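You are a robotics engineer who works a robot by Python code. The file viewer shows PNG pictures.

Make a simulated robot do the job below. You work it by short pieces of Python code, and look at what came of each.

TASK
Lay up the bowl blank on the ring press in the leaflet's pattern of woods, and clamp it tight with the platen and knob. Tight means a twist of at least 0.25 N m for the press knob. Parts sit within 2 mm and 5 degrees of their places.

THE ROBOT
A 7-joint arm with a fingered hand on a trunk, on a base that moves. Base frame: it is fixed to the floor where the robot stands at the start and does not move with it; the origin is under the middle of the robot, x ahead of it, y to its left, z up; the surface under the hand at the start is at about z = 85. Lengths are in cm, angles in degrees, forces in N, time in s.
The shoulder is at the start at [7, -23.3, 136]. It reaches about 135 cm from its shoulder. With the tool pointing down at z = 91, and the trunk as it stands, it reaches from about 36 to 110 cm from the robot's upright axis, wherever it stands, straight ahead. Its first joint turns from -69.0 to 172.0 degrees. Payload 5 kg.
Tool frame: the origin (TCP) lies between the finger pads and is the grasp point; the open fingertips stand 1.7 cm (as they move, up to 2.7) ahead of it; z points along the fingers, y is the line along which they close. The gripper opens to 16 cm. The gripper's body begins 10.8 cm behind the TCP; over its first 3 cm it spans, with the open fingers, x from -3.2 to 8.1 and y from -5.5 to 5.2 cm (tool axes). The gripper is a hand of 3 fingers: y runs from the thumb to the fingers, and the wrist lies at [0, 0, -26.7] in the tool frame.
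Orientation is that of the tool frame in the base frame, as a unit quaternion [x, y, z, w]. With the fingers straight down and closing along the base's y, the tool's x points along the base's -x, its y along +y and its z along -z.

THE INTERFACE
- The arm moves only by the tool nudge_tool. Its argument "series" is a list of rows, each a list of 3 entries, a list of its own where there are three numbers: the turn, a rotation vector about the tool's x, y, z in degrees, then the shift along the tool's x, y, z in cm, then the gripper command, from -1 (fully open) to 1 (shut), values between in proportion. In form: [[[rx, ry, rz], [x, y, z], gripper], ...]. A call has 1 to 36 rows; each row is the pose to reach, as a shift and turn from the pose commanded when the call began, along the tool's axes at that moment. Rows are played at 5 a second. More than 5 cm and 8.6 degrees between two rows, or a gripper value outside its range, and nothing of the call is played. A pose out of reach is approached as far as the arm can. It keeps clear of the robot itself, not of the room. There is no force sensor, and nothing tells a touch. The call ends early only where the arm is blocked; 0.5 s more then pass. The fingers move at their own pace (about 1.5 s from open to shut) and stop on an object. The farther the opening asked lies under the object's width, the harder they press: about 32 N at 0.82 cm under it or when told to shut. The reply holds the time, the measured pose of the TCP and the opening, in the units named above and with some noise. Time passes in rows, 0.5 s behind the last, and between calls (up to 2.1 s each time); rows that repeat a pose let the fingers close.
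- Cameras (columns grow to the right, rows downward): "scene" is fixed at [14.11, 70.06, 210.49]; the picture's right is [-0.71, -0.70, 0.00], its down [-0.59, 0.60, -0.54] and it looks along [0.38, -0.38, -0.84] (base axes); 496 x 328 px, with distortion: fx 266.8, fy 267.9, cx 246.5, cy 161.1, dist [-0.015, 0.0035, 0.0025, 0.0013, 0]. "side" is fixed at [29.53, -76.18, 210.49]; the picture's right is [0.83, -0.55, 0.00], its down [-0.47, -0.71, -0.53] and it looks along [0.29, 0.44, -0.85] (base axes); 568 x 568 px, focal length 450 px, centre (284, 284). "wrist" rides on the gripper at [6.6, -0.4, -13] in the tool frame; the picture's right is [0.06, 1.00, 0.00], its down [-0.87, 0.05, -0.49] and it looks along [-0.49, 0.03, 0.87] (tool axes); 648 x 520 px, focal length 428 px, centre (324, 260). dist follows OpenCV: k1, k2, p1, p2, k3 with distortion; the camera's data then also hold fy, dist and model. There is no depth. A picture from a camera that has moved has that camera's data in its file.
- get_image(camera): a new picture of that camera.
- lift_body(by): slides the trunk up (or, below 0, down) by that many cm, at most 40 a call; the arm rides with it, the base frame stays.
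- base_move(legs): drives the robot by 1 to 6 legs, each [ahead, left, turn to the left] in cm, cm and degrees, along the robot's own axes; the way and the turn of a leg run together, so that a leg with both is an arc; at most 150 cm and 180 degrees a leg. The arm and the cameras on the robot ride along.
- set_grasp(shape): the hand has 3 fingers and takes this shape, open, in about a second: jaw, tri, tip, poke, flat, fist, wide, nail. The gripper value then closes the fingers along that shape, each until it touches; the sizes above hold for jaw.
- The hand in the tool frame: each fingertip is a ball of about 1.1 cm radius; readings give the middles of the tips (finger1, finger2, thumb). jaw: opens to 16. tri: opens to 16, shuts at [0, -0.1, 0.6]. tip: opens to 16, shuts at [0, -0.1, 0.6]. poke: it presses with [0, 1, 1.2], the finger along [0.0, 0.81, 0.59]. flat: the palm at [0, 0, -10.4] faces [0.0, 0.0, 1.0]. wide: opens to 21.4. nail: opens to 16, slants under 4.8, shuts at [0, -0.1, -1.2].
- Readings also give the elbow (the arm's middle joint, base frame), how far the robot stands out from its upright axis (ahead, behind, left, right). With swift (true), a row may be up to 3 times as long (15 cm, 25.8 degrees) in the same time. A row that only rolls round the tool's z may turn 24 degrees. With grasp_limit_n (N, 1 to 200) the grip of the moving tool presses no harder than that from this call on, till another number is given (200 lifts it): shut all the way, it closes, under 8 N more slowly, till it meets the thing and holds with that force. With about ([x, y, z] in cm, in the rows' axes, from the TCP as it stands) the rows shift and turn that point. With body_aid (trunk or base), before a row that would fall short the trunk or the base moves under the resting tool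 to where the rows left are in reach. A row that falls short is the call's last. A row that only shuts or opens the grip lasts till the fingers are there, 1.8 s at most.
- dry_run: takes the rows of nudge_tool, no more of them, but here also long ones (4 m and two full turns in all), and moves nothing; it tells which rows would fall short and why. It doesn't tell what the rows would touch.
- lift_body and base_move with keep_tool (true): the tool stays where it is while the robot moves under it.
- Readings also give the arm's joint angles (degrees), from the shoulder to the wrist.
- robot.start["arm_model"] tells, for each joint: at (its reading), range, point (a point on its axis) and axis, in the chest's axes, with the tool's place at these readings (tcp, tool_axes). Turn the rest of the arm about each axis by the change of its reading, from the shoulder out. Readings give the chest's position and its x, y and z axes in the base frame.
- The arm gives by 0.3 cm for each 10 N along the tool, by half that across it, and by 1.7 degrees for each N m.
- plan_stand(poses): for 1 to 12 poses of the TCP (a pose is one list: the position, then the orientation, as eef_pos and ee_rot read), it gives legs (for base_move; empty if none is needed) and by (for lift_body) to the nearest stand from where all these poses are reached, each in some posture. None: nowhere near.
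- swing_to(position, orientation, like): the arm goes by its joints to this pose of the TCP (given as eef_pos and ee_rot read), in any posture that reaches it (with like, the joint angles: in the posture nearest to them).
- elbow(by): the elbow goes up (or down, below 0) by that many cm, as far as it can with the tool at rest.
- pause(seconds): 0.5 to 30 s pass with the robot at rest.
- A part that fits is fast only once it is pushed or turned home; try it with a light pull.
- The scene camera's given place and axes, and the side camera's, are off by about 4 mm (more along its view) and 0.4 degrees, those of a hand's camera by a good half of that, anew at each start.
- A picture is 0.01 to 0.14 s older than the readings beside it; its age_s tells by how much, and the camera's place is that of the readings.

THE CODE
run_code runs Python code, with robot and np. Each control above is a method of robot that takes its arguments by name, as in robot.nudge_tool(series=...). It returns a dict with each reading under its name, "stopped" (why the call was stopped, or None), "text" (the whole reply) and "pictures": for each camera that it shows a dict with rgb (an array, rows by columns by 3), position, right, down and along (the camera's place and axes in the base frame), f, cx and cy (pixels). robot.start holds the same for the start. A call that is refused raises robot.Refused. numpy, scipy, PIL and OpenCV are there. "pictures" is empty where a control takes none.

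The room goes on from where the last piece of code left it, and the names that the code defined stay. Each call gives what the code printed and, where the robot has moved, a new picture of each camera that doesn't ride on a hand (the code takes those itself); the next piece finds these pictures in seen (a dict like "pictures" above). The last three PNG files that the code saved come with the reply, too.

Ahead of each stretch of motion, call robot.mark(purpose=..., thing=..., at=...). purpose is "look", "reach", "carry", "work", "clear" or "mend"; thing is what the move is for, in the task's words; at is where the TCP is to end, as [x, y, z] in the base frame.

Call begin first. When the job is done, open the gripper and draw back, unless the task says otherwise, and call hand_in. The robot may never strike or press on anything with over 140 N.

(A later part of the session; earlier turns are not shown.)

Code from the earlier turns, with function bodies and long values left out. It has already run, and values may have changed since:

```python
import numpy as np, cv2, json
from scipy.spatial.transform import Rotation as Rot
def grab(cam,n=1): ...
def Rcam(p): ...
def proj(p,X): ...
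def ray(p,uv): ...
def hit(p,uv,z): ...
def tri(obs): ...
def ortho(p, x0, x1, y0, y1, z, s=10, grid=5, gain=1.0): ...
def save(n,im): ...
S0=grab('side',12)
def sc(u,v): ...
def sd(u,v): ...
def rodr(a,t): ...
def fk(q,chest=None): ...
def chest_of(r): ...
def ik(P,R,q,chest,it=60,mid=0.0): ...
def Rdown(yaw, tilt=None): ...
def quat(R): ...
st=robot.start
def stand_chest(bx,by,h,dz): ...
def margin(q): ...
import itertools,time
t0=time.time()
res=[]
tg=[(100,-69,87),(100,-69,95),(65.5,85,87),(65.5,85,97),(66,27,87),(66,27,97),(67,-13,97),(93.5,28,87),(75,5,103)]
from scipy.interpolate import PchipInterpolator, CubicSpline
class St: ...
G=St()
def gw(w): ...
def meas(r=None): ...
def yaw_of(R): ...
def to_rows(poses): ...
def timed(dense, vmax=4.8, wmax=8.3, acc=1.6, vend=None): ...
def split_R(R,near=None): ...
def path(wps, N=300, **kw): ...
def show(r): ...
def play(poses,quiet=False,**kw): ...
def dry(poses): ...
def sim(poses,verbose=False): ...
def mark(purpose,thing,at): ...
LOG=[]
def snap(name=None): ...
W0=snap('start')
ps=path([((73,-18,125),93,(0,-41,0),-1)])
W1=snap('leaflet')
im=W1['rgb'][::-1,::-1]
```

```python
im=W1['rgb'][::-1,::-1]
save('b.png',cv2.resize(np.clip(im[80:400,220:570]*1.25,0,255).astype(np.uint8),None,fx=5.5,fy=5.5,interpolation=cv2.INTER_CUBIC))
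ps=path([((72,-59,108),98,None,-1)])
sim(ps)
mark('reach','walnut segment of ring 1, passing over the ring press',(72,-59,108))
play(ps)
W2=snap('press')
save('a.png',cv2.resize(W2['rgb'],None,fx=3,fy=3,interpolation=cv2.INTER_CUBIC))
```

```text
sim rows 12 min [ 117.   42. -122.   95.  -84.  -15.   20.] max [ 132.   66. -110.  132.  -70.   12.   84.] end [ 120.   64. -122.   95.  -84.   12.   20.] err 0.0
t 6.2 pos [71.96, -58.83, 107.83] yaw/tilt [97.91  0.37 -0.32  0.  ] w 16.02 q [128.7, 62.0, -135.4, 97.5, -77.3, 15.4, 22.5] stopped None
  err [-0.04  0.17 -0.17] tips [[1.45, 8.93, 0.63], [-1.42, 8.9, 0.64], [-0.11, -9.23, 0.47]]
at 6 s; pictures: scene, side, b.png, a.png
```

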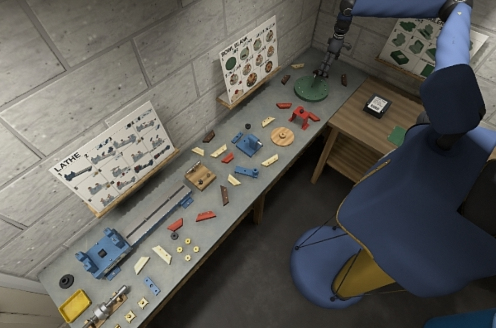

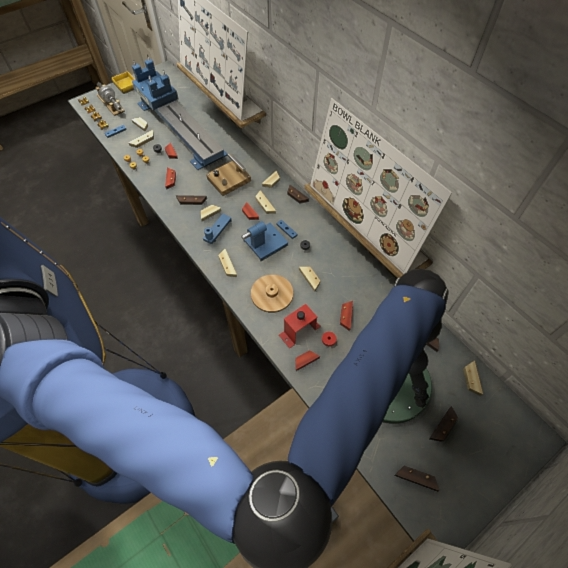

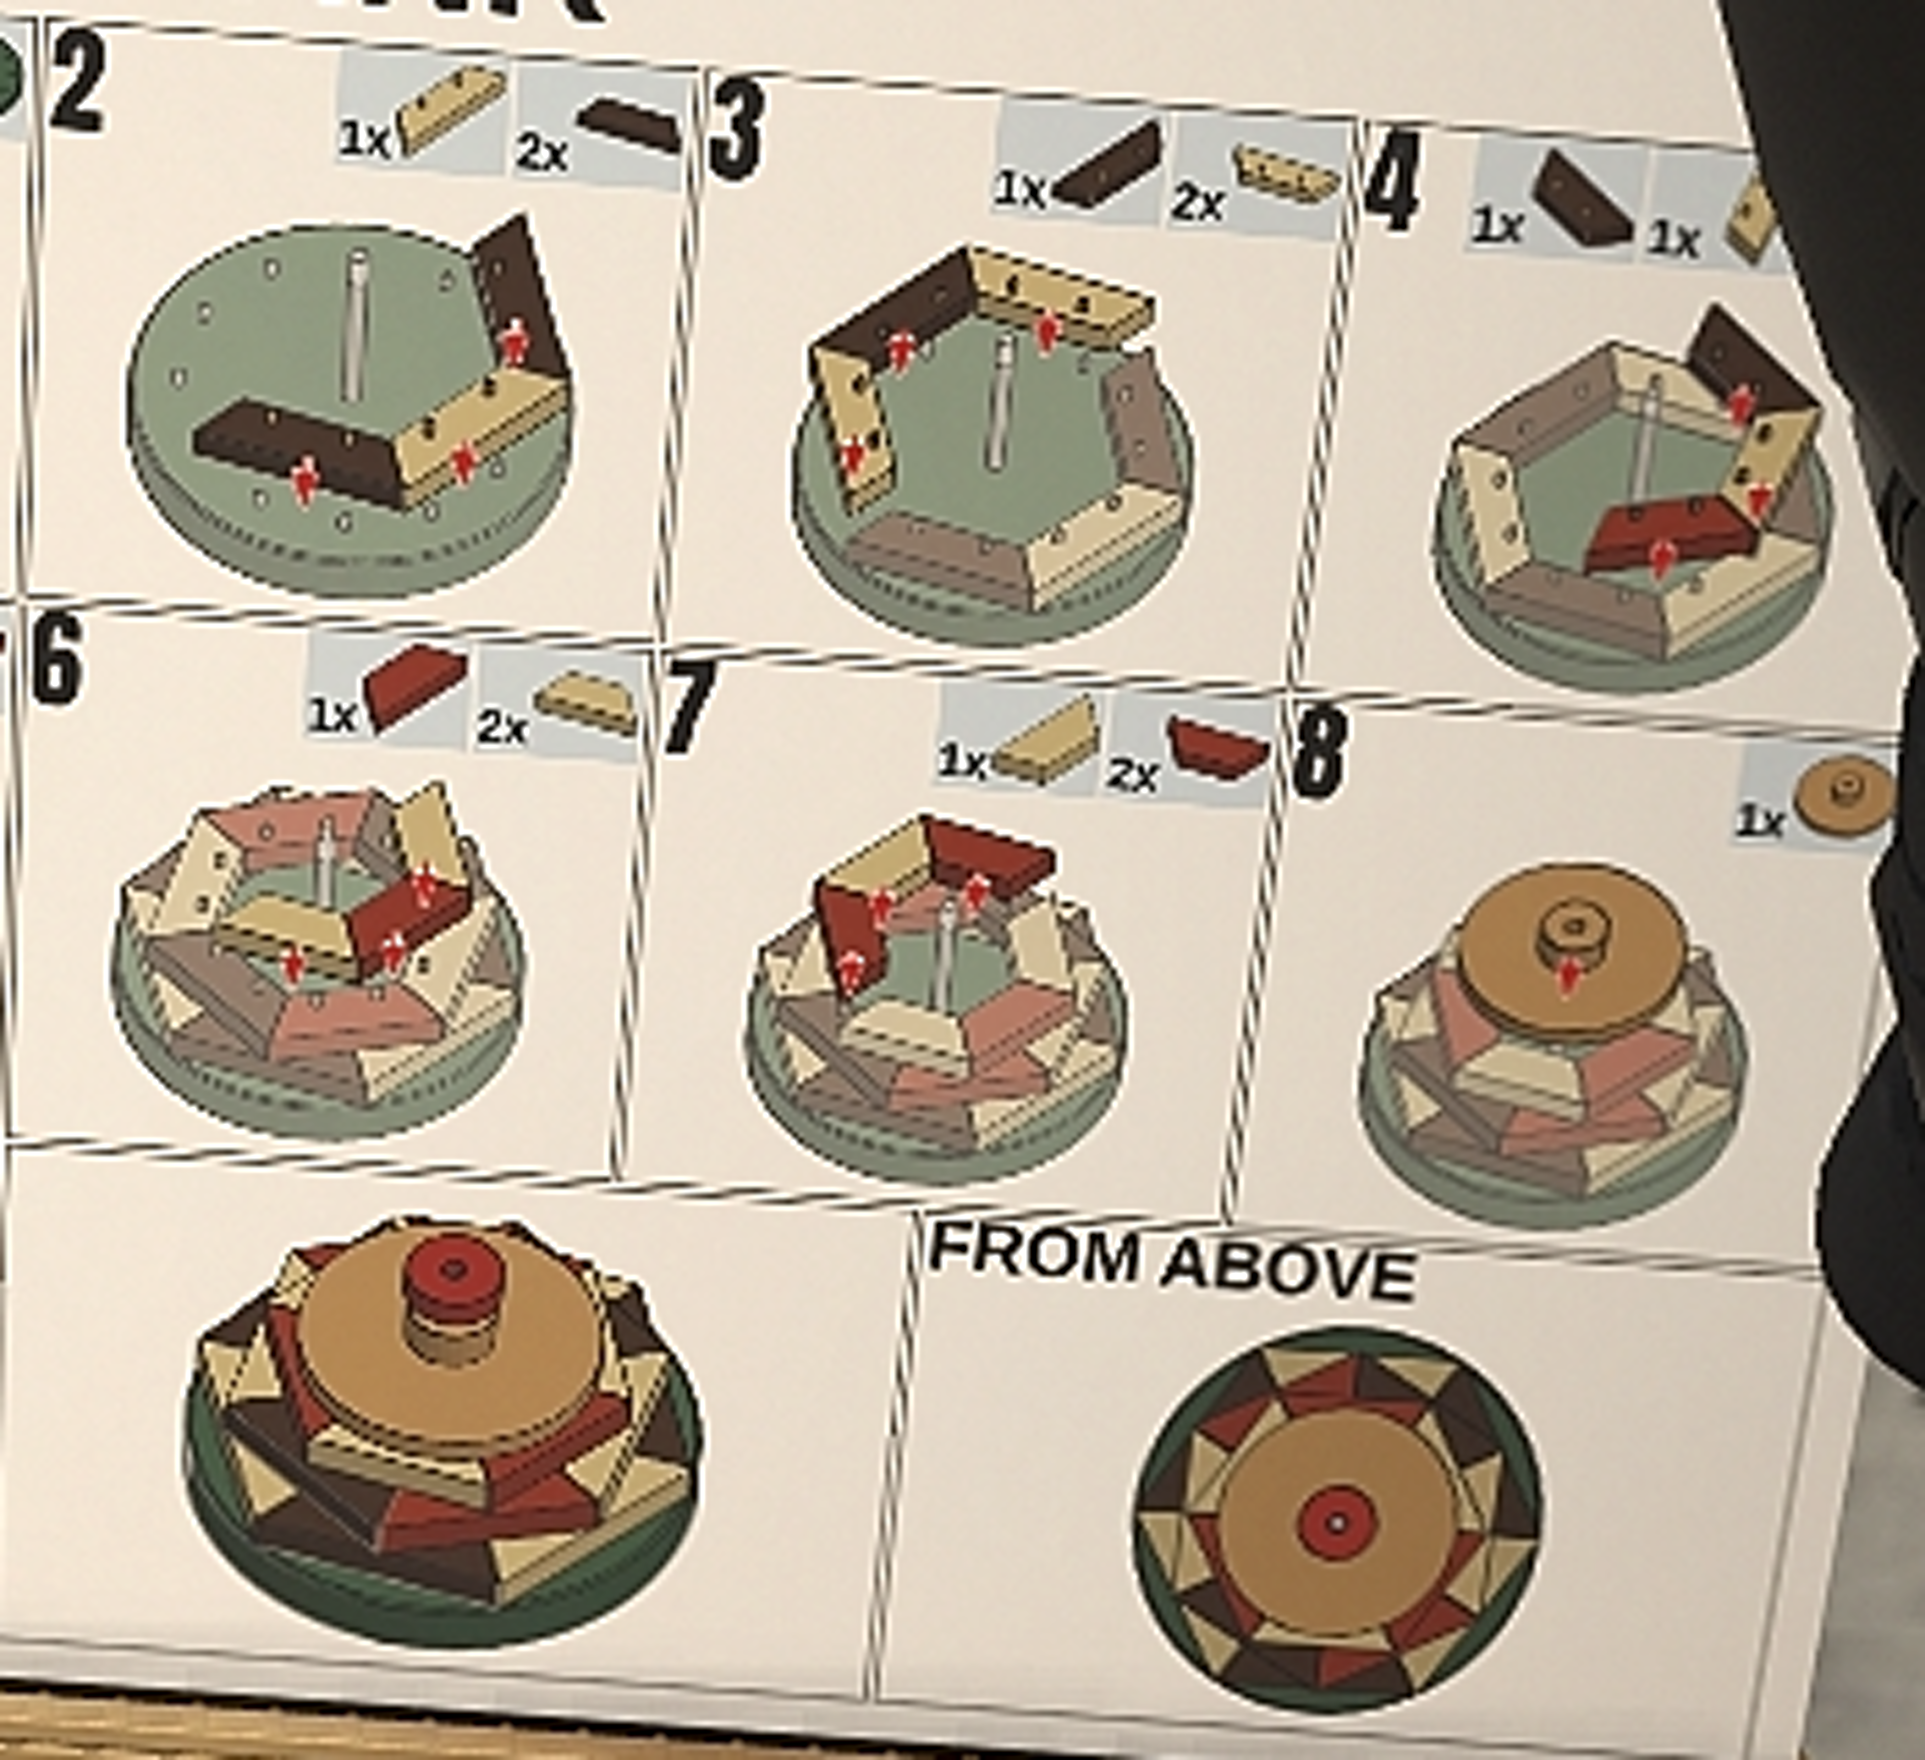

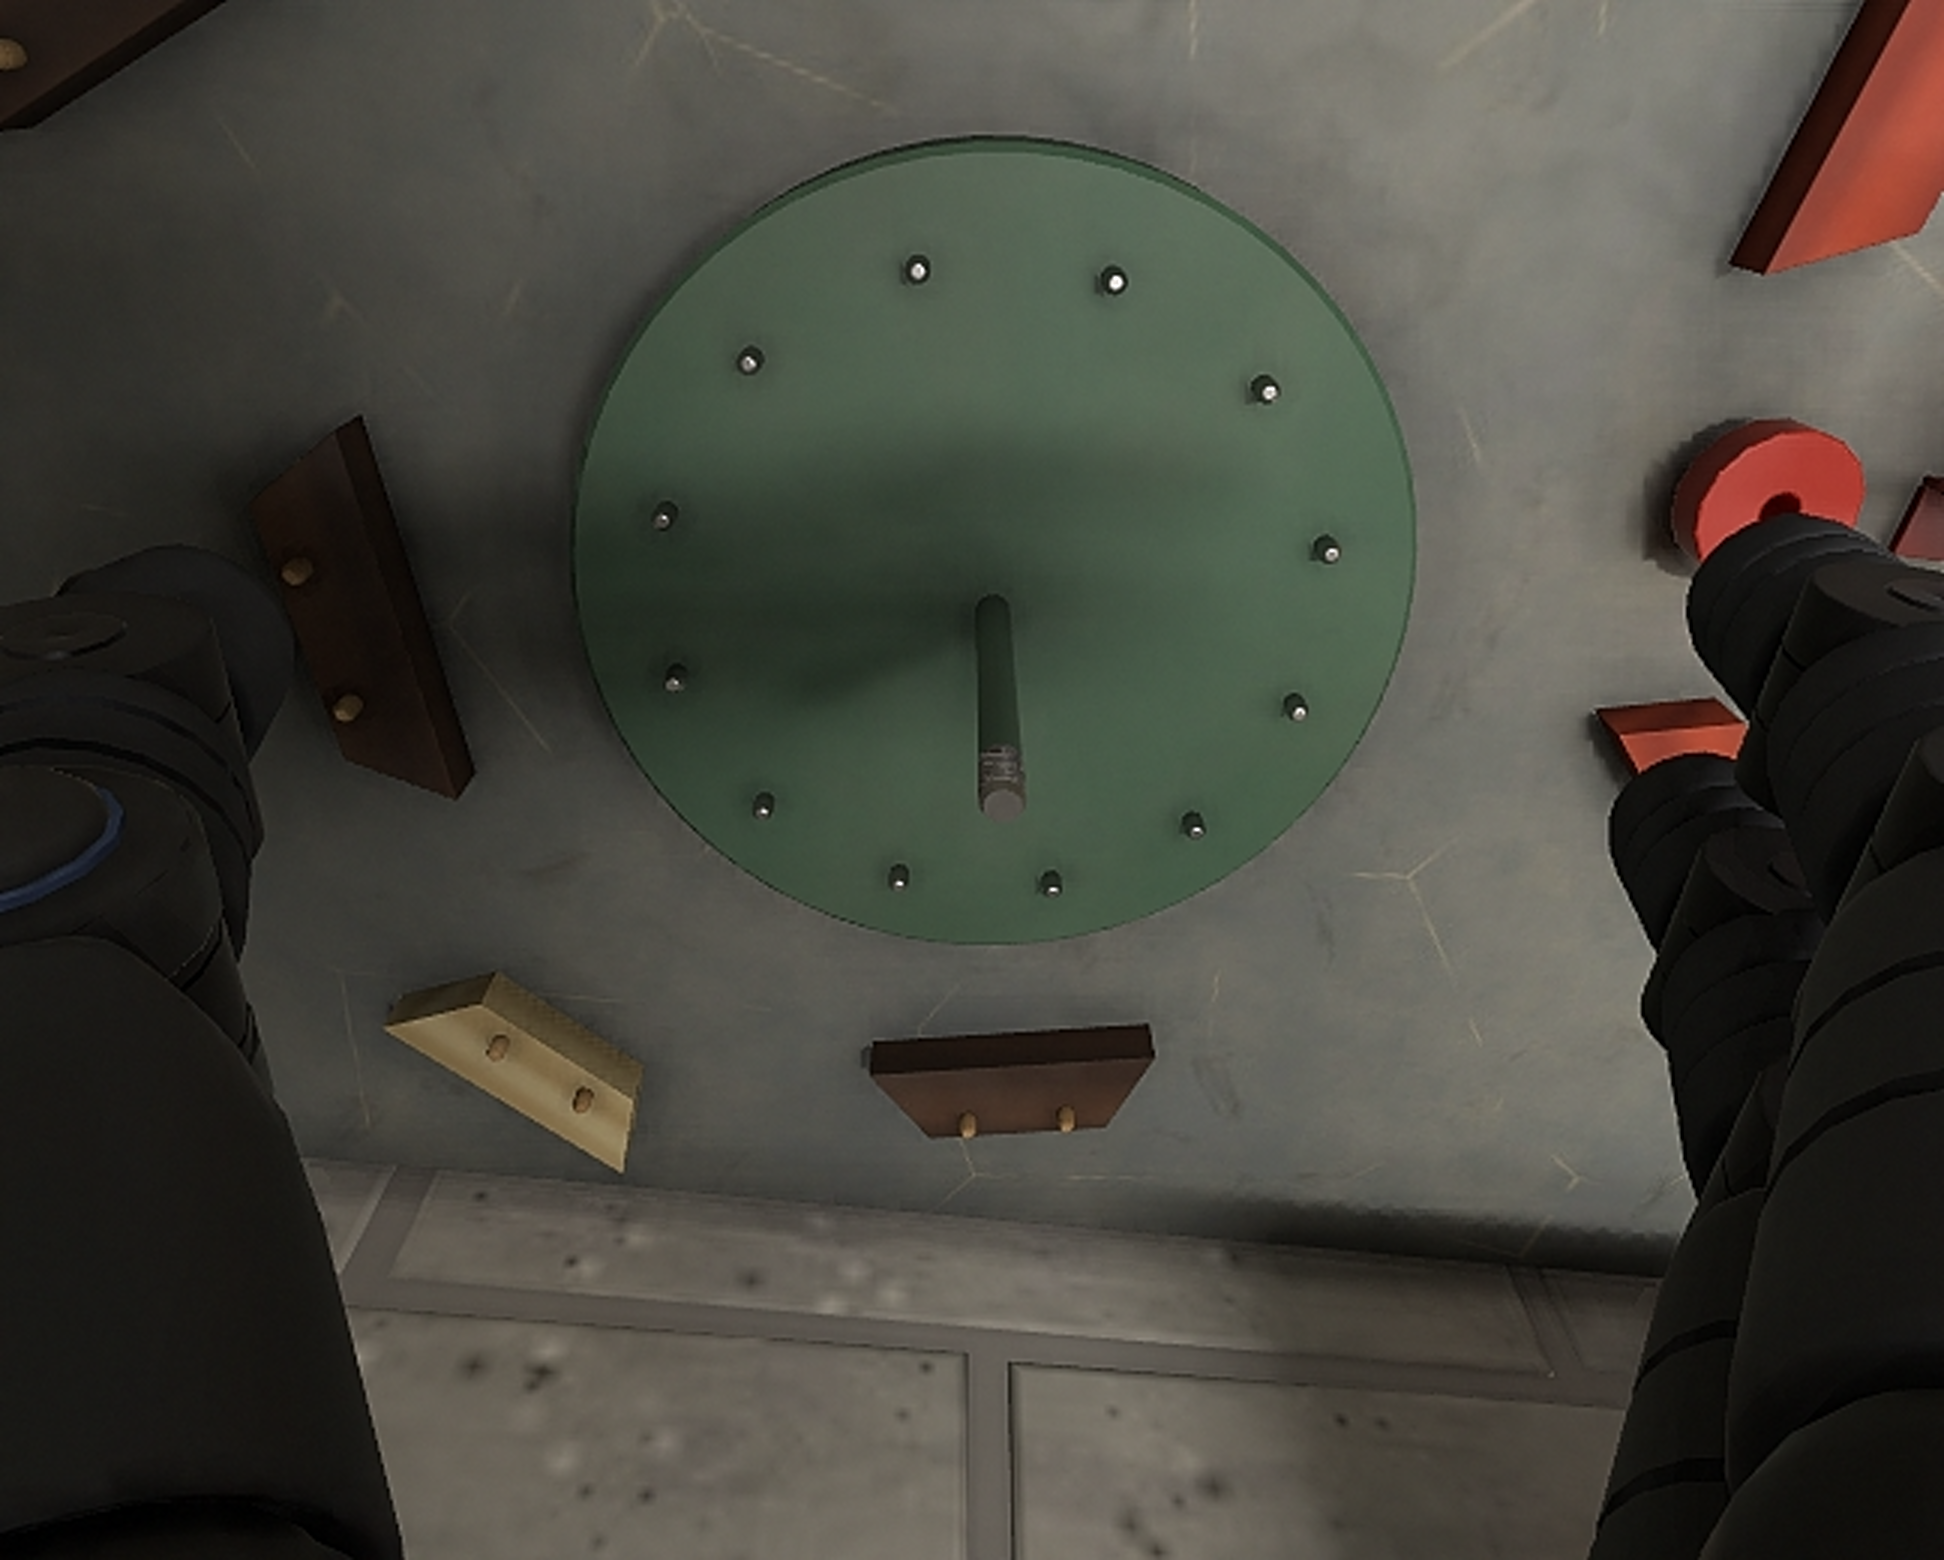

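```python
from scipy.optimize import least_squares
from scipy.ndimage import map_coordinates, gaussian_filter
print(G.r['text'])
def blob(p,uv,r=3):
    g=p['rgb'].astype(float)[...,[0,2]].mean(2); u,v=int(uv[0]),int(uv[1]); w=g[v-r:v+r+1,u-r:u+r+1]
    w=np.clip(w-(w.max()*.5+w.min()*.5),0,None); yy,xx=np.mgrid[v-r:v+r+1,u-r:u+r+1]
    return np.array([(w*xx).sum()/w.sum()+.5,(w*yy).sum()/w.sum()+.5])
pins2=np.array([blob(W2,np.array(a)/3) for a in [(918,271),(1115,283),(1269,393),(1331,553),(1299,712),(1196,829),(1053,888),(900,881),(763,810),(672,683),(662,520),(748,364)]])
for z in (88.5,89,89.5):
    X=hit(W2,pins2,z); c=X.mean(0); d=X-c; print(z,c,np.hypot(d[:,0],d[:,1]),np.degrees(np.arctan2(d[:,1],d[:,0]))%30)
Sx=grab('side'); Cx=grab('scene')
pinsS=np.array([blob(S0,np.array(a)/3,2) for a in [(1090,1180),(1076,1133),(1087,1088),(1120,1057),(1166,1048),(1214,1064),(1252,1097),(1268,1144),(1261,1189),(1228,1224),(1180,1234),(1128,1219)]])
for sh in range(-2,3):
    out=[tri([(W2,a),(S0,b)]) for a,b in zip(pins2,np.roll(pinsS,sh,0))]
    print(sh,np.mean([o[0] for o in out],0),np.abs([o[1] for o in out]).mean())
print('wall speckle etc: mailer corners')
print(hit(S0,np.array([sd(1290,1590)]),106))
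save('a.png',ortho(Sx,45,110,-20,110,86.5,s=14,gain=1.1))
save('b.png',ortho(W2,60,110,-85,-30,86.5,s=30,gain=1.5))
```

```text
time_s: 6.2
eef_pos: [71.96, -58.83, 107.83]
ee_rot: [-0.069, 0.998, 0.003, 0.003]
gripper_width: 16.02
shape: jaw
fingertips: [[1.45, 8.93, 0.63], [-1.42, 8.9, 0.64], [-0.11, -9.23, 0.47]]
joint angles: [128.7, 62.0, -135.4, 97.5, -77.3, 15.4, 22.5]
elbow: [31.51, -71.52, 151.97]
joints allow a turn about the tool's z of: [150.0, -190.0]
trunk travel left (down, up): [-75.0, 19.0]
robot x, y, heading: [-0.02, -0.06, -0.0]
stands out: [77.5, 28.0, 28.0, 82.1]
chest position: [0.52, -0.78, 136.16]
chest axes: [[1.0, 0.0, -0.0037], [0.0, 1.0, 0.006], [0.0037, -0.006, 1.0]]
88.5 [ 78.46 -56.75  88.5 ] [9.02 8.99 9.   9.02 9.01 9.   9.02 9.04 9.02 8.99 9.02 9.02] [23.41 23.41 23.22 23.47 23.43 23.4  23.15 23.36 23.49 23.46 23.14 23.1 ]
89 [ 78.26 -56.8   89.  ] [8.88 8.85 8.86 8.88 8.87 8.86 8.88 8.9  8.88 8.85 8.88 8.88] [23.41 23.41 23.22 23.47 23.43 23.4  23.15 23.36 23.49 23.46 23.14 23.1 ]
89.5 [ 78.05 -56.85  89.5 ] [8.74 8.71 8.72 8.74 8.73 8.72 8.74 8.76 8.74 8.71 8.74 8.74] [23.41 23.41 23.22 23.47 23.43 23.4  23.15 23.36 23.49 23.46 23.14 23.1 ]
-2 [ 63.26 -62.22 126.69] 137.88098879159972
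-1 [ 68.69 -60.52 113.85] 196.31778117659027
0 [ 75.57 -57.94  97.31] 14.132820373302154
1 [ 78.79 -56.27  88.29] 0.9161779019315782
2 [ 74.62 -57.8   97.43] 13.698838261437695
wall speckle etc: mailer corners
[[ 57.43 -88.01 106.  ]]
at 6 s; pictures: a.png, b.png
```

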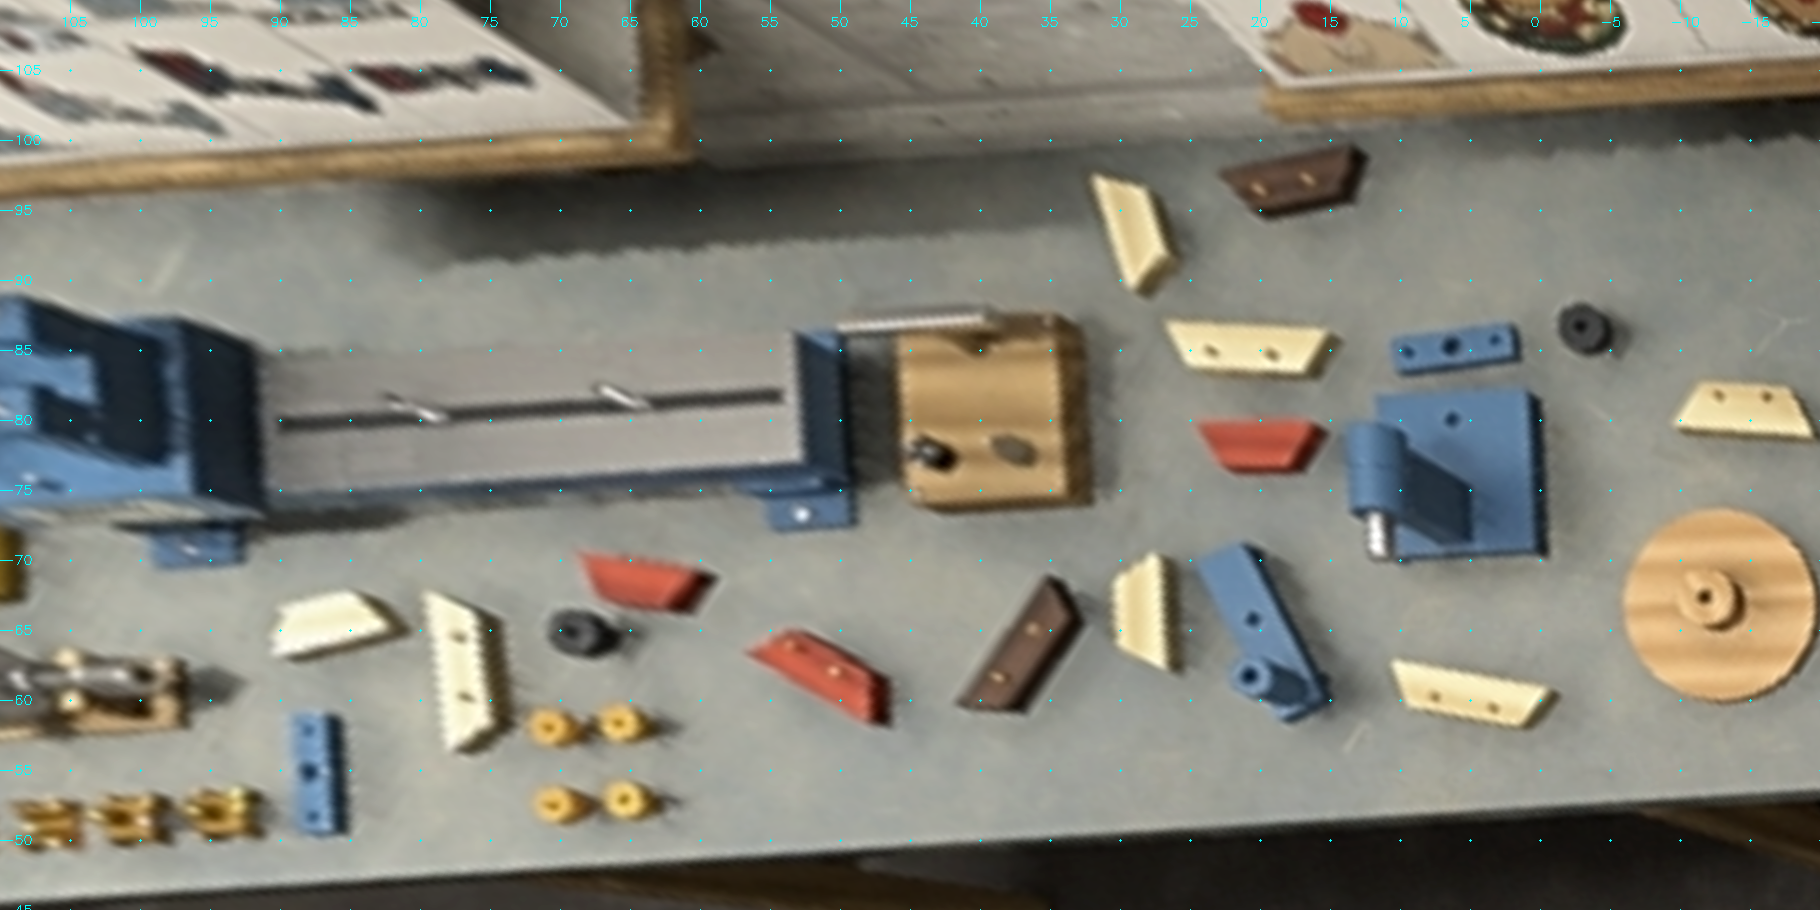

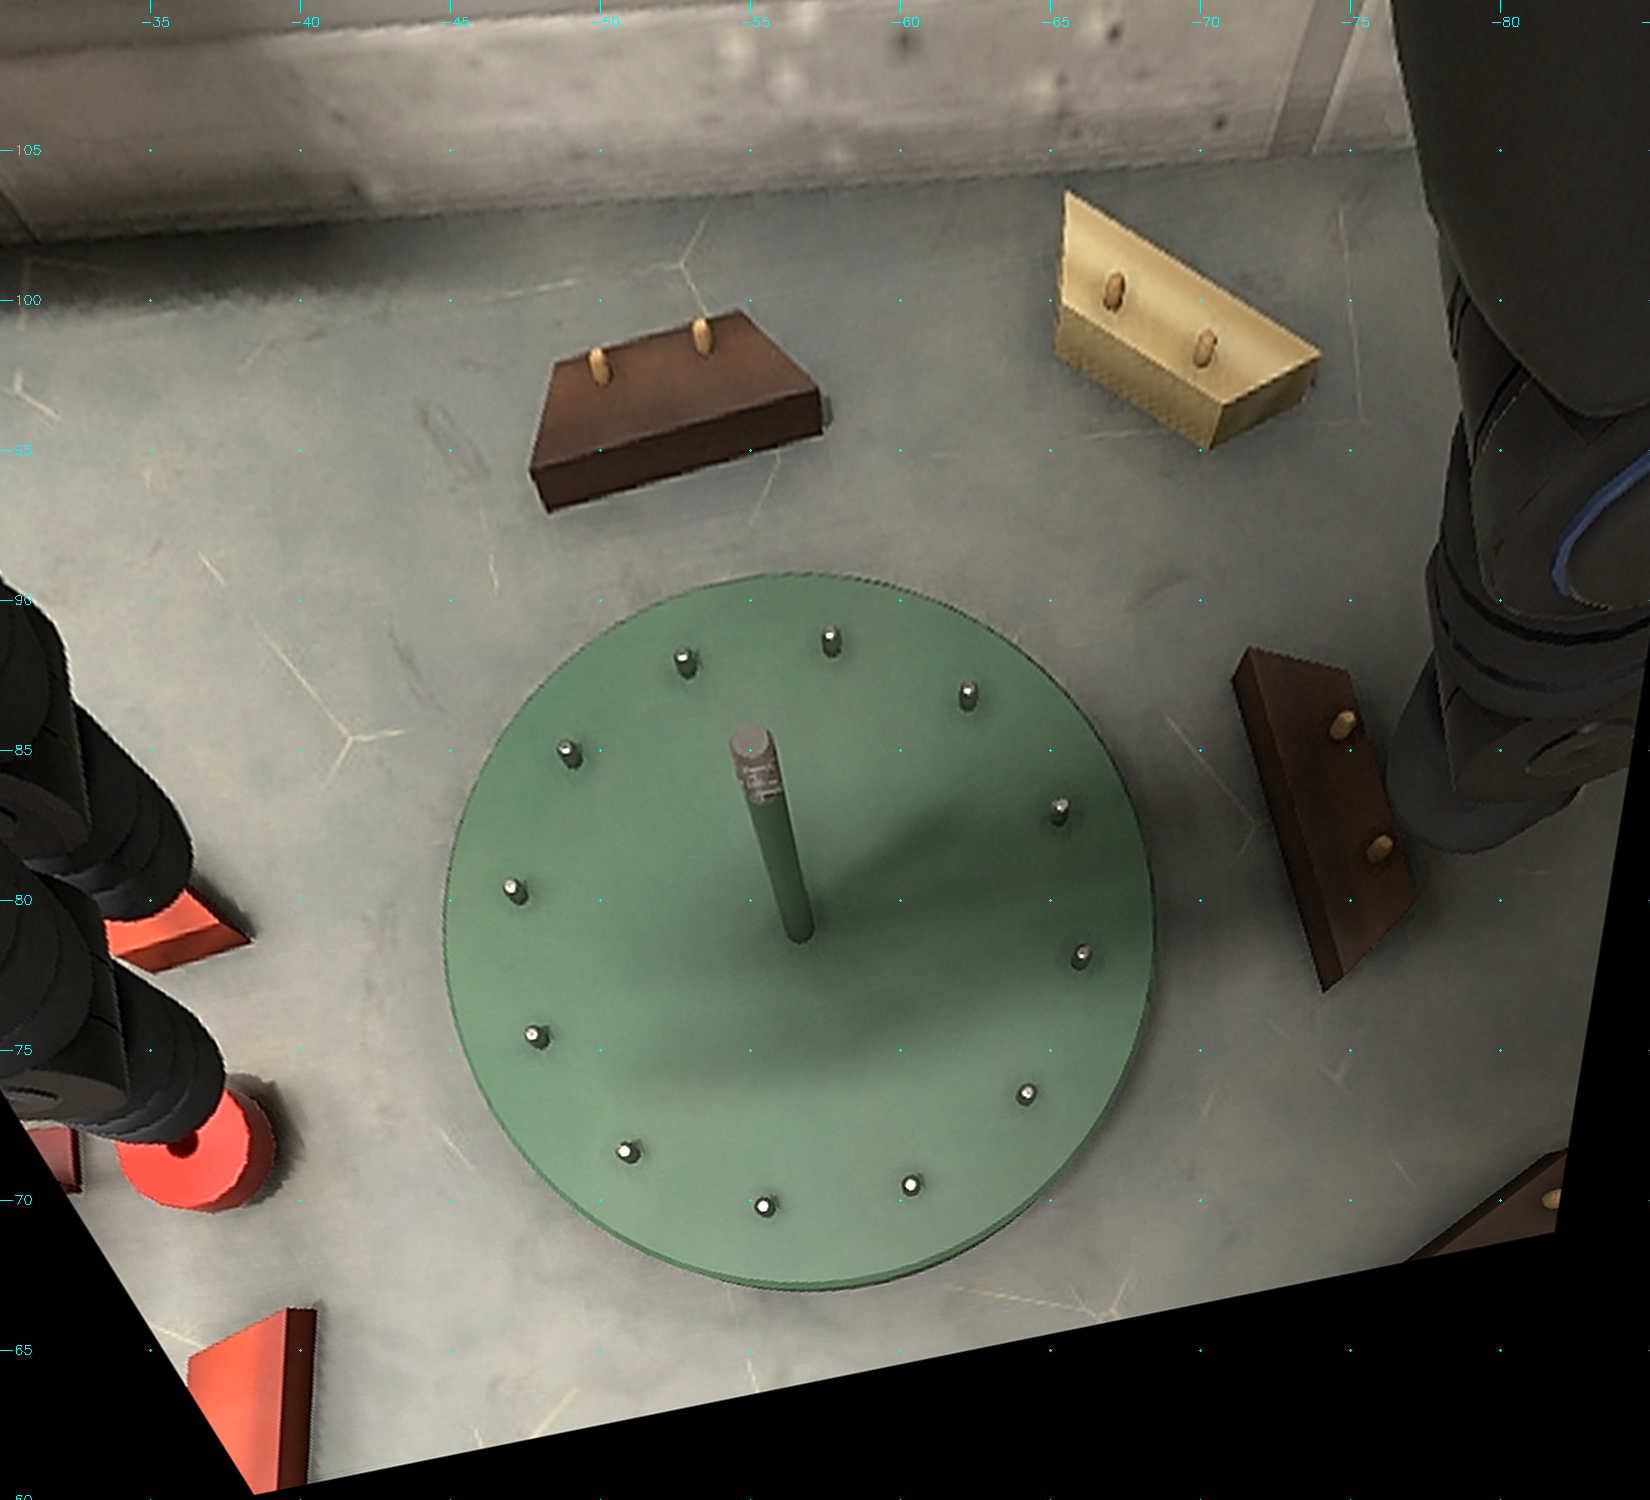

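```python
ps=path([((81.5,-71.5,103),104,None,gw(8)),((83.35,-74.6,94.5),105.7,None,gw(6))])
sim(ps)
mark('reach','walnut segment of ring 1',(83.35,-74.6,94.5))
play(ps)
W3=snap('Lw1 hover')
print(G.r['elbow'])
save('a.png',cv2.resize(np.clip(W3['rgb']*1.5,0,255).astype(np.uint8),None,fx=3,fy=3,interpolation=cv2.INTER_CUBIC))
```

```text
sim rows 9 min [  98.   55. -131.   57.  -81.   14.  -13.] max [ 125.   62. -116.   94.  -76.   16.   20.] end [  98.   55. -116.   57.  -76.   14.  -13.] err 0.0
t 8.6 pos [83.26, -74.25, 94.53] yaw/tilt [105.63   0.24  -0.08   0.  ] w 5.58 q [105.6, 54.1, -130.1, 61.3, -69.5, 20.6, -7.9] stopped None
  err [-0.09  0.35  0.03] tips [[1.54, 3.6, 0.61], [-1.42, 3.64, 0.54], [0.04, -4.03, 0.44]]
[41.52, -67.05, 143.39]
at 9 s; pictures: scene, side, a.png
```

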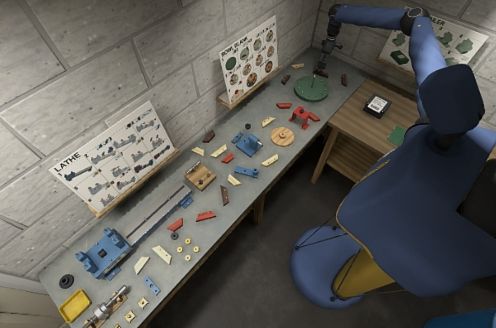

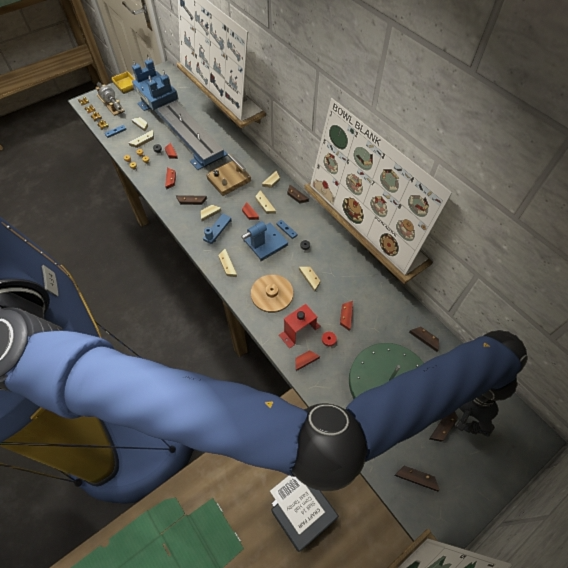

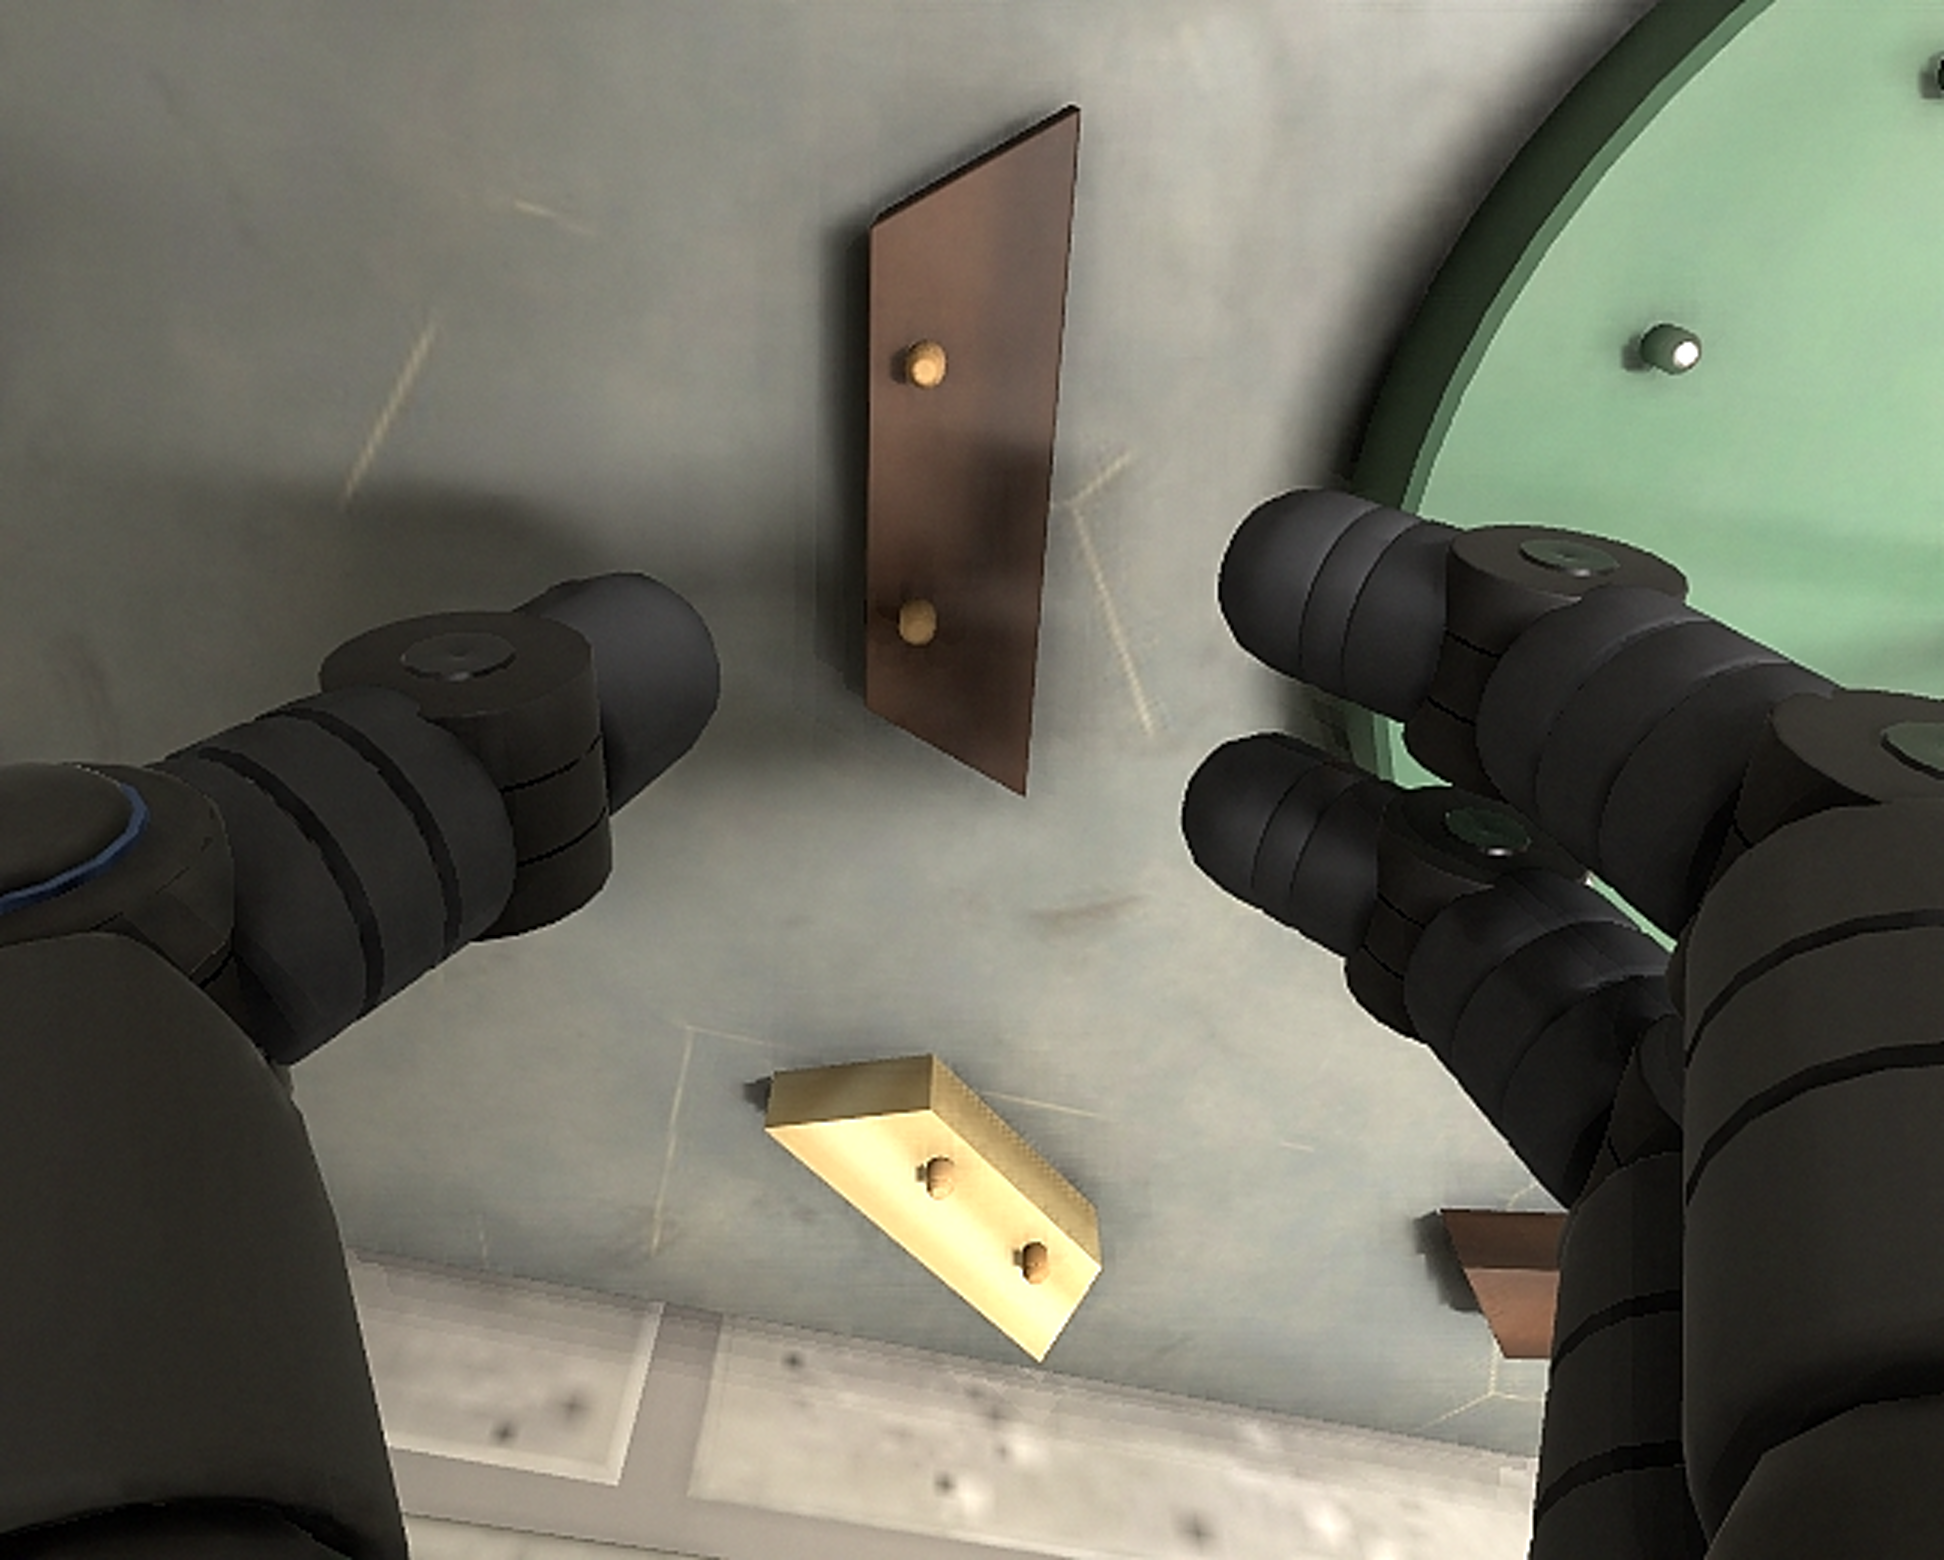

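```python
W3b=snap('Lw1 hover b')
print(W3['position'],W3b['position'],W3['along'],W3b['along'],W3['age_s'],W3b['age_s'],np.abs(W3['rgb'].astype(int)-W3b['rgb']).mean())
for p in (W0,W1,W2,W3):
    P,R=meas(p['read']); print(R.T@(p['position']-P),(Rcam(p)@R).round(4).ravel().tolist())
T30=np.tan(np.radians(30))
def seg_verts(dim):
    L,w,h=dim; l=L-2*w*T30   # own frame: y outward, origin at mid width on the top face, z up
    top=np.array([[L/2,w/2,0],[-L/2,w/2,0],[-l/2,-w/2,0],[l/2,-w/2,0]])
    return np.vstack([top,top-[0,0,h]])
def seg_R(ang): return Rot.from_euler('z',ang-90,degrees=True).as_matrix()
def vis_edges(V,cam):
    c=V.mean(0); vis=[]
    for i in range(4):
        j=(i+1)%4; m=(V[i]+V[j]+V[i+4]+V[j+4])/4; n=np.cross(V[j]-V[i],V[i+4]-V[i]); n/=np.linalg.norm(n)
        if n@(m-c)<0: n=-n
        d=cam-m; vis.append(n@d/np.linalg.norm(d))
    E=[]
    for i in range(4):
        j=(i+1)%4
        if vis[i]<-.005 or vis[i]>.10: E.append((i,j))
        if vis[i]>.10 or vis[i]>.035: E.append((i+4,j+4))
        if (vis[i]>.1)!=(vis[i-1]>.1) and min(vis[i],vis[i-1])<0: E.append((i,i+4))
    return E
def gimg(p):
    if 'gi' not in p: p['gi']=gaussian_filter(p['rgb'].astype(np.float32),(.6,.6,0))
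    return p['gi']
def edge_pts(p,cam,V,E,rad=3,step=3,mask=None,thr=5):
    uv=proj(cam,V); g=gimg(p); out=[]; H,Wd=g.shape[:2]; ts=np.arange(-rad-1,rad+1.01,.25)
    for (i,j) in E:
        a,b=uv[i],uv[j]; L=np.linalg.norm(b-a)
        if L<9: continue
        d=(b-a)/L; n=np.array([-d[1],d[0]])
        for s in np.arange(4,L-3.9,step):
            c=a+d*s
            if not(rad+3<c[0]<Wd-rad-3 and rad+3<c[1]<H-rad-3): continue
            if mask is not None and mask[int(c[1]),int(c[0])]: continue
            pts=c+ts[:,None,None]*n+np.array([-1,0,1])[None,:,None]*d
            pr=np.stack([map_coordinates(g[...,k],[pts[...,1]-.5,pts[...,0]-.5],order=1).mean(1) for k in range(3)],1)
            gr=np.linalg.norm(pr[4:]-pr[:-4],axis=1); tt=ts[2:-2]
            loc=[k for k in range(1,len(gr)-1) if gr[k]>=gr[k-1] and gr[k]>gr[k+1] and gr[k]>thr and gr[k]>.45*gr.max()]
            if not loc: continue
            k=max(loc,key=lambda k:gr[k]*np.exp(-.5*(tt[k]/(rad*.8))**2))
            lo,hi=max(k-3,0),min(k+4,len(gr)); w=np.clip(gr[lo:hi]-.7*gr[k],0,None); t=(w*tt[lo:hi]).sum()/w.sum()
            out.append((i,j,*(c+t*n)))
    return np.array(out).reshape(-1,4)
def edge_res(cam,V,O):
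    if len(O)==0: return np.zeros(0)
    uv=proj(cam,V); a=uv[O[:,0].astype(int)]; b=uv[O[:,1].astype(int)]; d=b-a; d/=np.linalg.norm(d,axis=1)[:,None]
    return (O[:,3]-a[:,1])*d[:,0]-(O[:,2]-a[:,0])*d[:,1]
def corr(p,x):
    # x: shift (cm) and turn (deg) in the camera's own axes
    Rc=Rcam(p); q={k:p[k] for k in('f','cx','cy','fy','dist') if k in p}
    q['position']=np.array(p['position'])+Rc.T@x[:3]; M=Rot.from_rotvec(np.radians(x[3:6])).as_matrix().T@Rc
    q['right'],q['down'],q['along']=M; q['rgb']=p['rgb']; return q
def draw(p,cam,Vs,Os=(),k=3,gain=1.3,crop=None,pts=None):
    im=cv2.resize(np.clip(p['rgb']*gain,0,255).astype(np.uint8),None,fx=k,fy=k,interpolation=cv2.INTER_CUBIC)
    f=lambda a:(int(round((a[0]*k-.5)*16)),int(round((a[1]*k-.5)*16)))
    for V in Vs:
        uv=proj(cam,V)
        for i,j in set(vis_edges(V,cam['position'])+[(0,1),(1,2),(2,3),(3,0)]): cv2.line(im,f(uv[i]),f(uv[j]),(0,255,255),1,cv2.LINE_AA,4)
    for O in Os:
        for o in O: cv2.circle(im,f(o[2:]),24,(255,0,255),-1,cv2.LINE_AA,4)
    if pts is not None:
        for a in proj(cam,np.array(pts)): cv2.circle(im,f(a),40,(255,255,0),1,cv2.LINE_AA,4)
    if crop is not None: im=im[crop[1]*k:crop[3]*k,crop[0]*k:crop[2]*k]
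    return im
for n,a,b in [('Lw1 c',(1025,795),(457,799)),('Lw1 c2',(1079,112),(336,432)),('Lw1 c3',(866,708),(345,758)),('Mm1 top',(1041,1361),(624,1172)),('Mm1 top2',(766,1128),(385,1027)),('Mm1 top3',(930,1110),(484,1004)),('Mm1 bot',(933,1055),(497,973)),('scratch',(1073,503),(450,625)),('scr2',(1495,1393),(973,1176)),('pin',(1686,353),(662,520)),('wall',(793,1360),(480,1196)),('wall2',(944,1483),(573,1262))]:
    X,e=tri([(W3b,np.array(a)/3),(W2,np.array(b)/3)]); print(n,X,np.array(e).ravel())
```

```text
[ 77.2  -76.54 107.5 ] [ 77.2  -76.54 107.5 ] [ 0.47  0.16 -0.87] [ 0.47  0.16 -0.87] 0.073 0.073 1.9450557929724597
[  6.61  -0.35 -12.94] [0.0629, 0.998, -0.0006, -0.8687, 0.0545, -0.4924, -0.4914, 0.0314, 0.8704]
[  6.55  -0.39 -12.95] [0.0637, 0.998, 0.0008, -0.87, 0.056, -0.4899, -0.4889, 0.0305, 0.8718]
[  6.56  -0.32 -12.9 ] [0.0614, 0.9981, 0.0019, -0.8694, 0.0544, -0.4911, -0.4903, 0.0285, 0.8711]
[  6.42  -0.52 -12.99] [0.0639, 0.998, 0.0014, -0.8694, 0.0564, -0.4908, -0.4899, 0.0301, 0.8712]
Lw1 c [ 88.31 -71.55  86.64] [ 0.02 -0.28  0.01  0.17]
Lw1 c2 [ 77.43 -74.76  86.57] [ 0.21  1.08 -0.32 -0.51]
Lw1 c3 [ 87.58 -74.9   86.55] [ 0.02 -0.56  0.04  0.34]
Mm1 top [103.43 -65.46  86.7 ] [ 0.26 -0.82 -0.19  0.54]
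Mm1 top2 [ 98.12 -73.96  86.61] [ 0.26 -0.77 -0.16  0.5 ]
Mm1 top3 [ 96.54 -70.69  86.49] [ 0.21 -0.77 -0.13  0.5 ]
Mm1 bot [ 96.38 -70.72  84.95] [ 0.04 -0.17 -0.02  0.11]
scratch [ 83.33 -72.4   84.8 ] [ 0.05  0.76 -0.13 -0.44]
scr2 [102.57 -52.46  85.24] [ 0.   -0.01 -0.    0.01]
pin [ 77.37 -65.73  88.72] [-0.01  0.34 -0.06 -0.18]
wall [107.12 -71.02  85.49] [ 0.15 -0.36 -0.11  0.24]
wall2 [106.97 -66.8   88.05] [ 0.24 -0.63 -0.19  0.41]
at 9 s; pictures: none, as the robot has not moved
```

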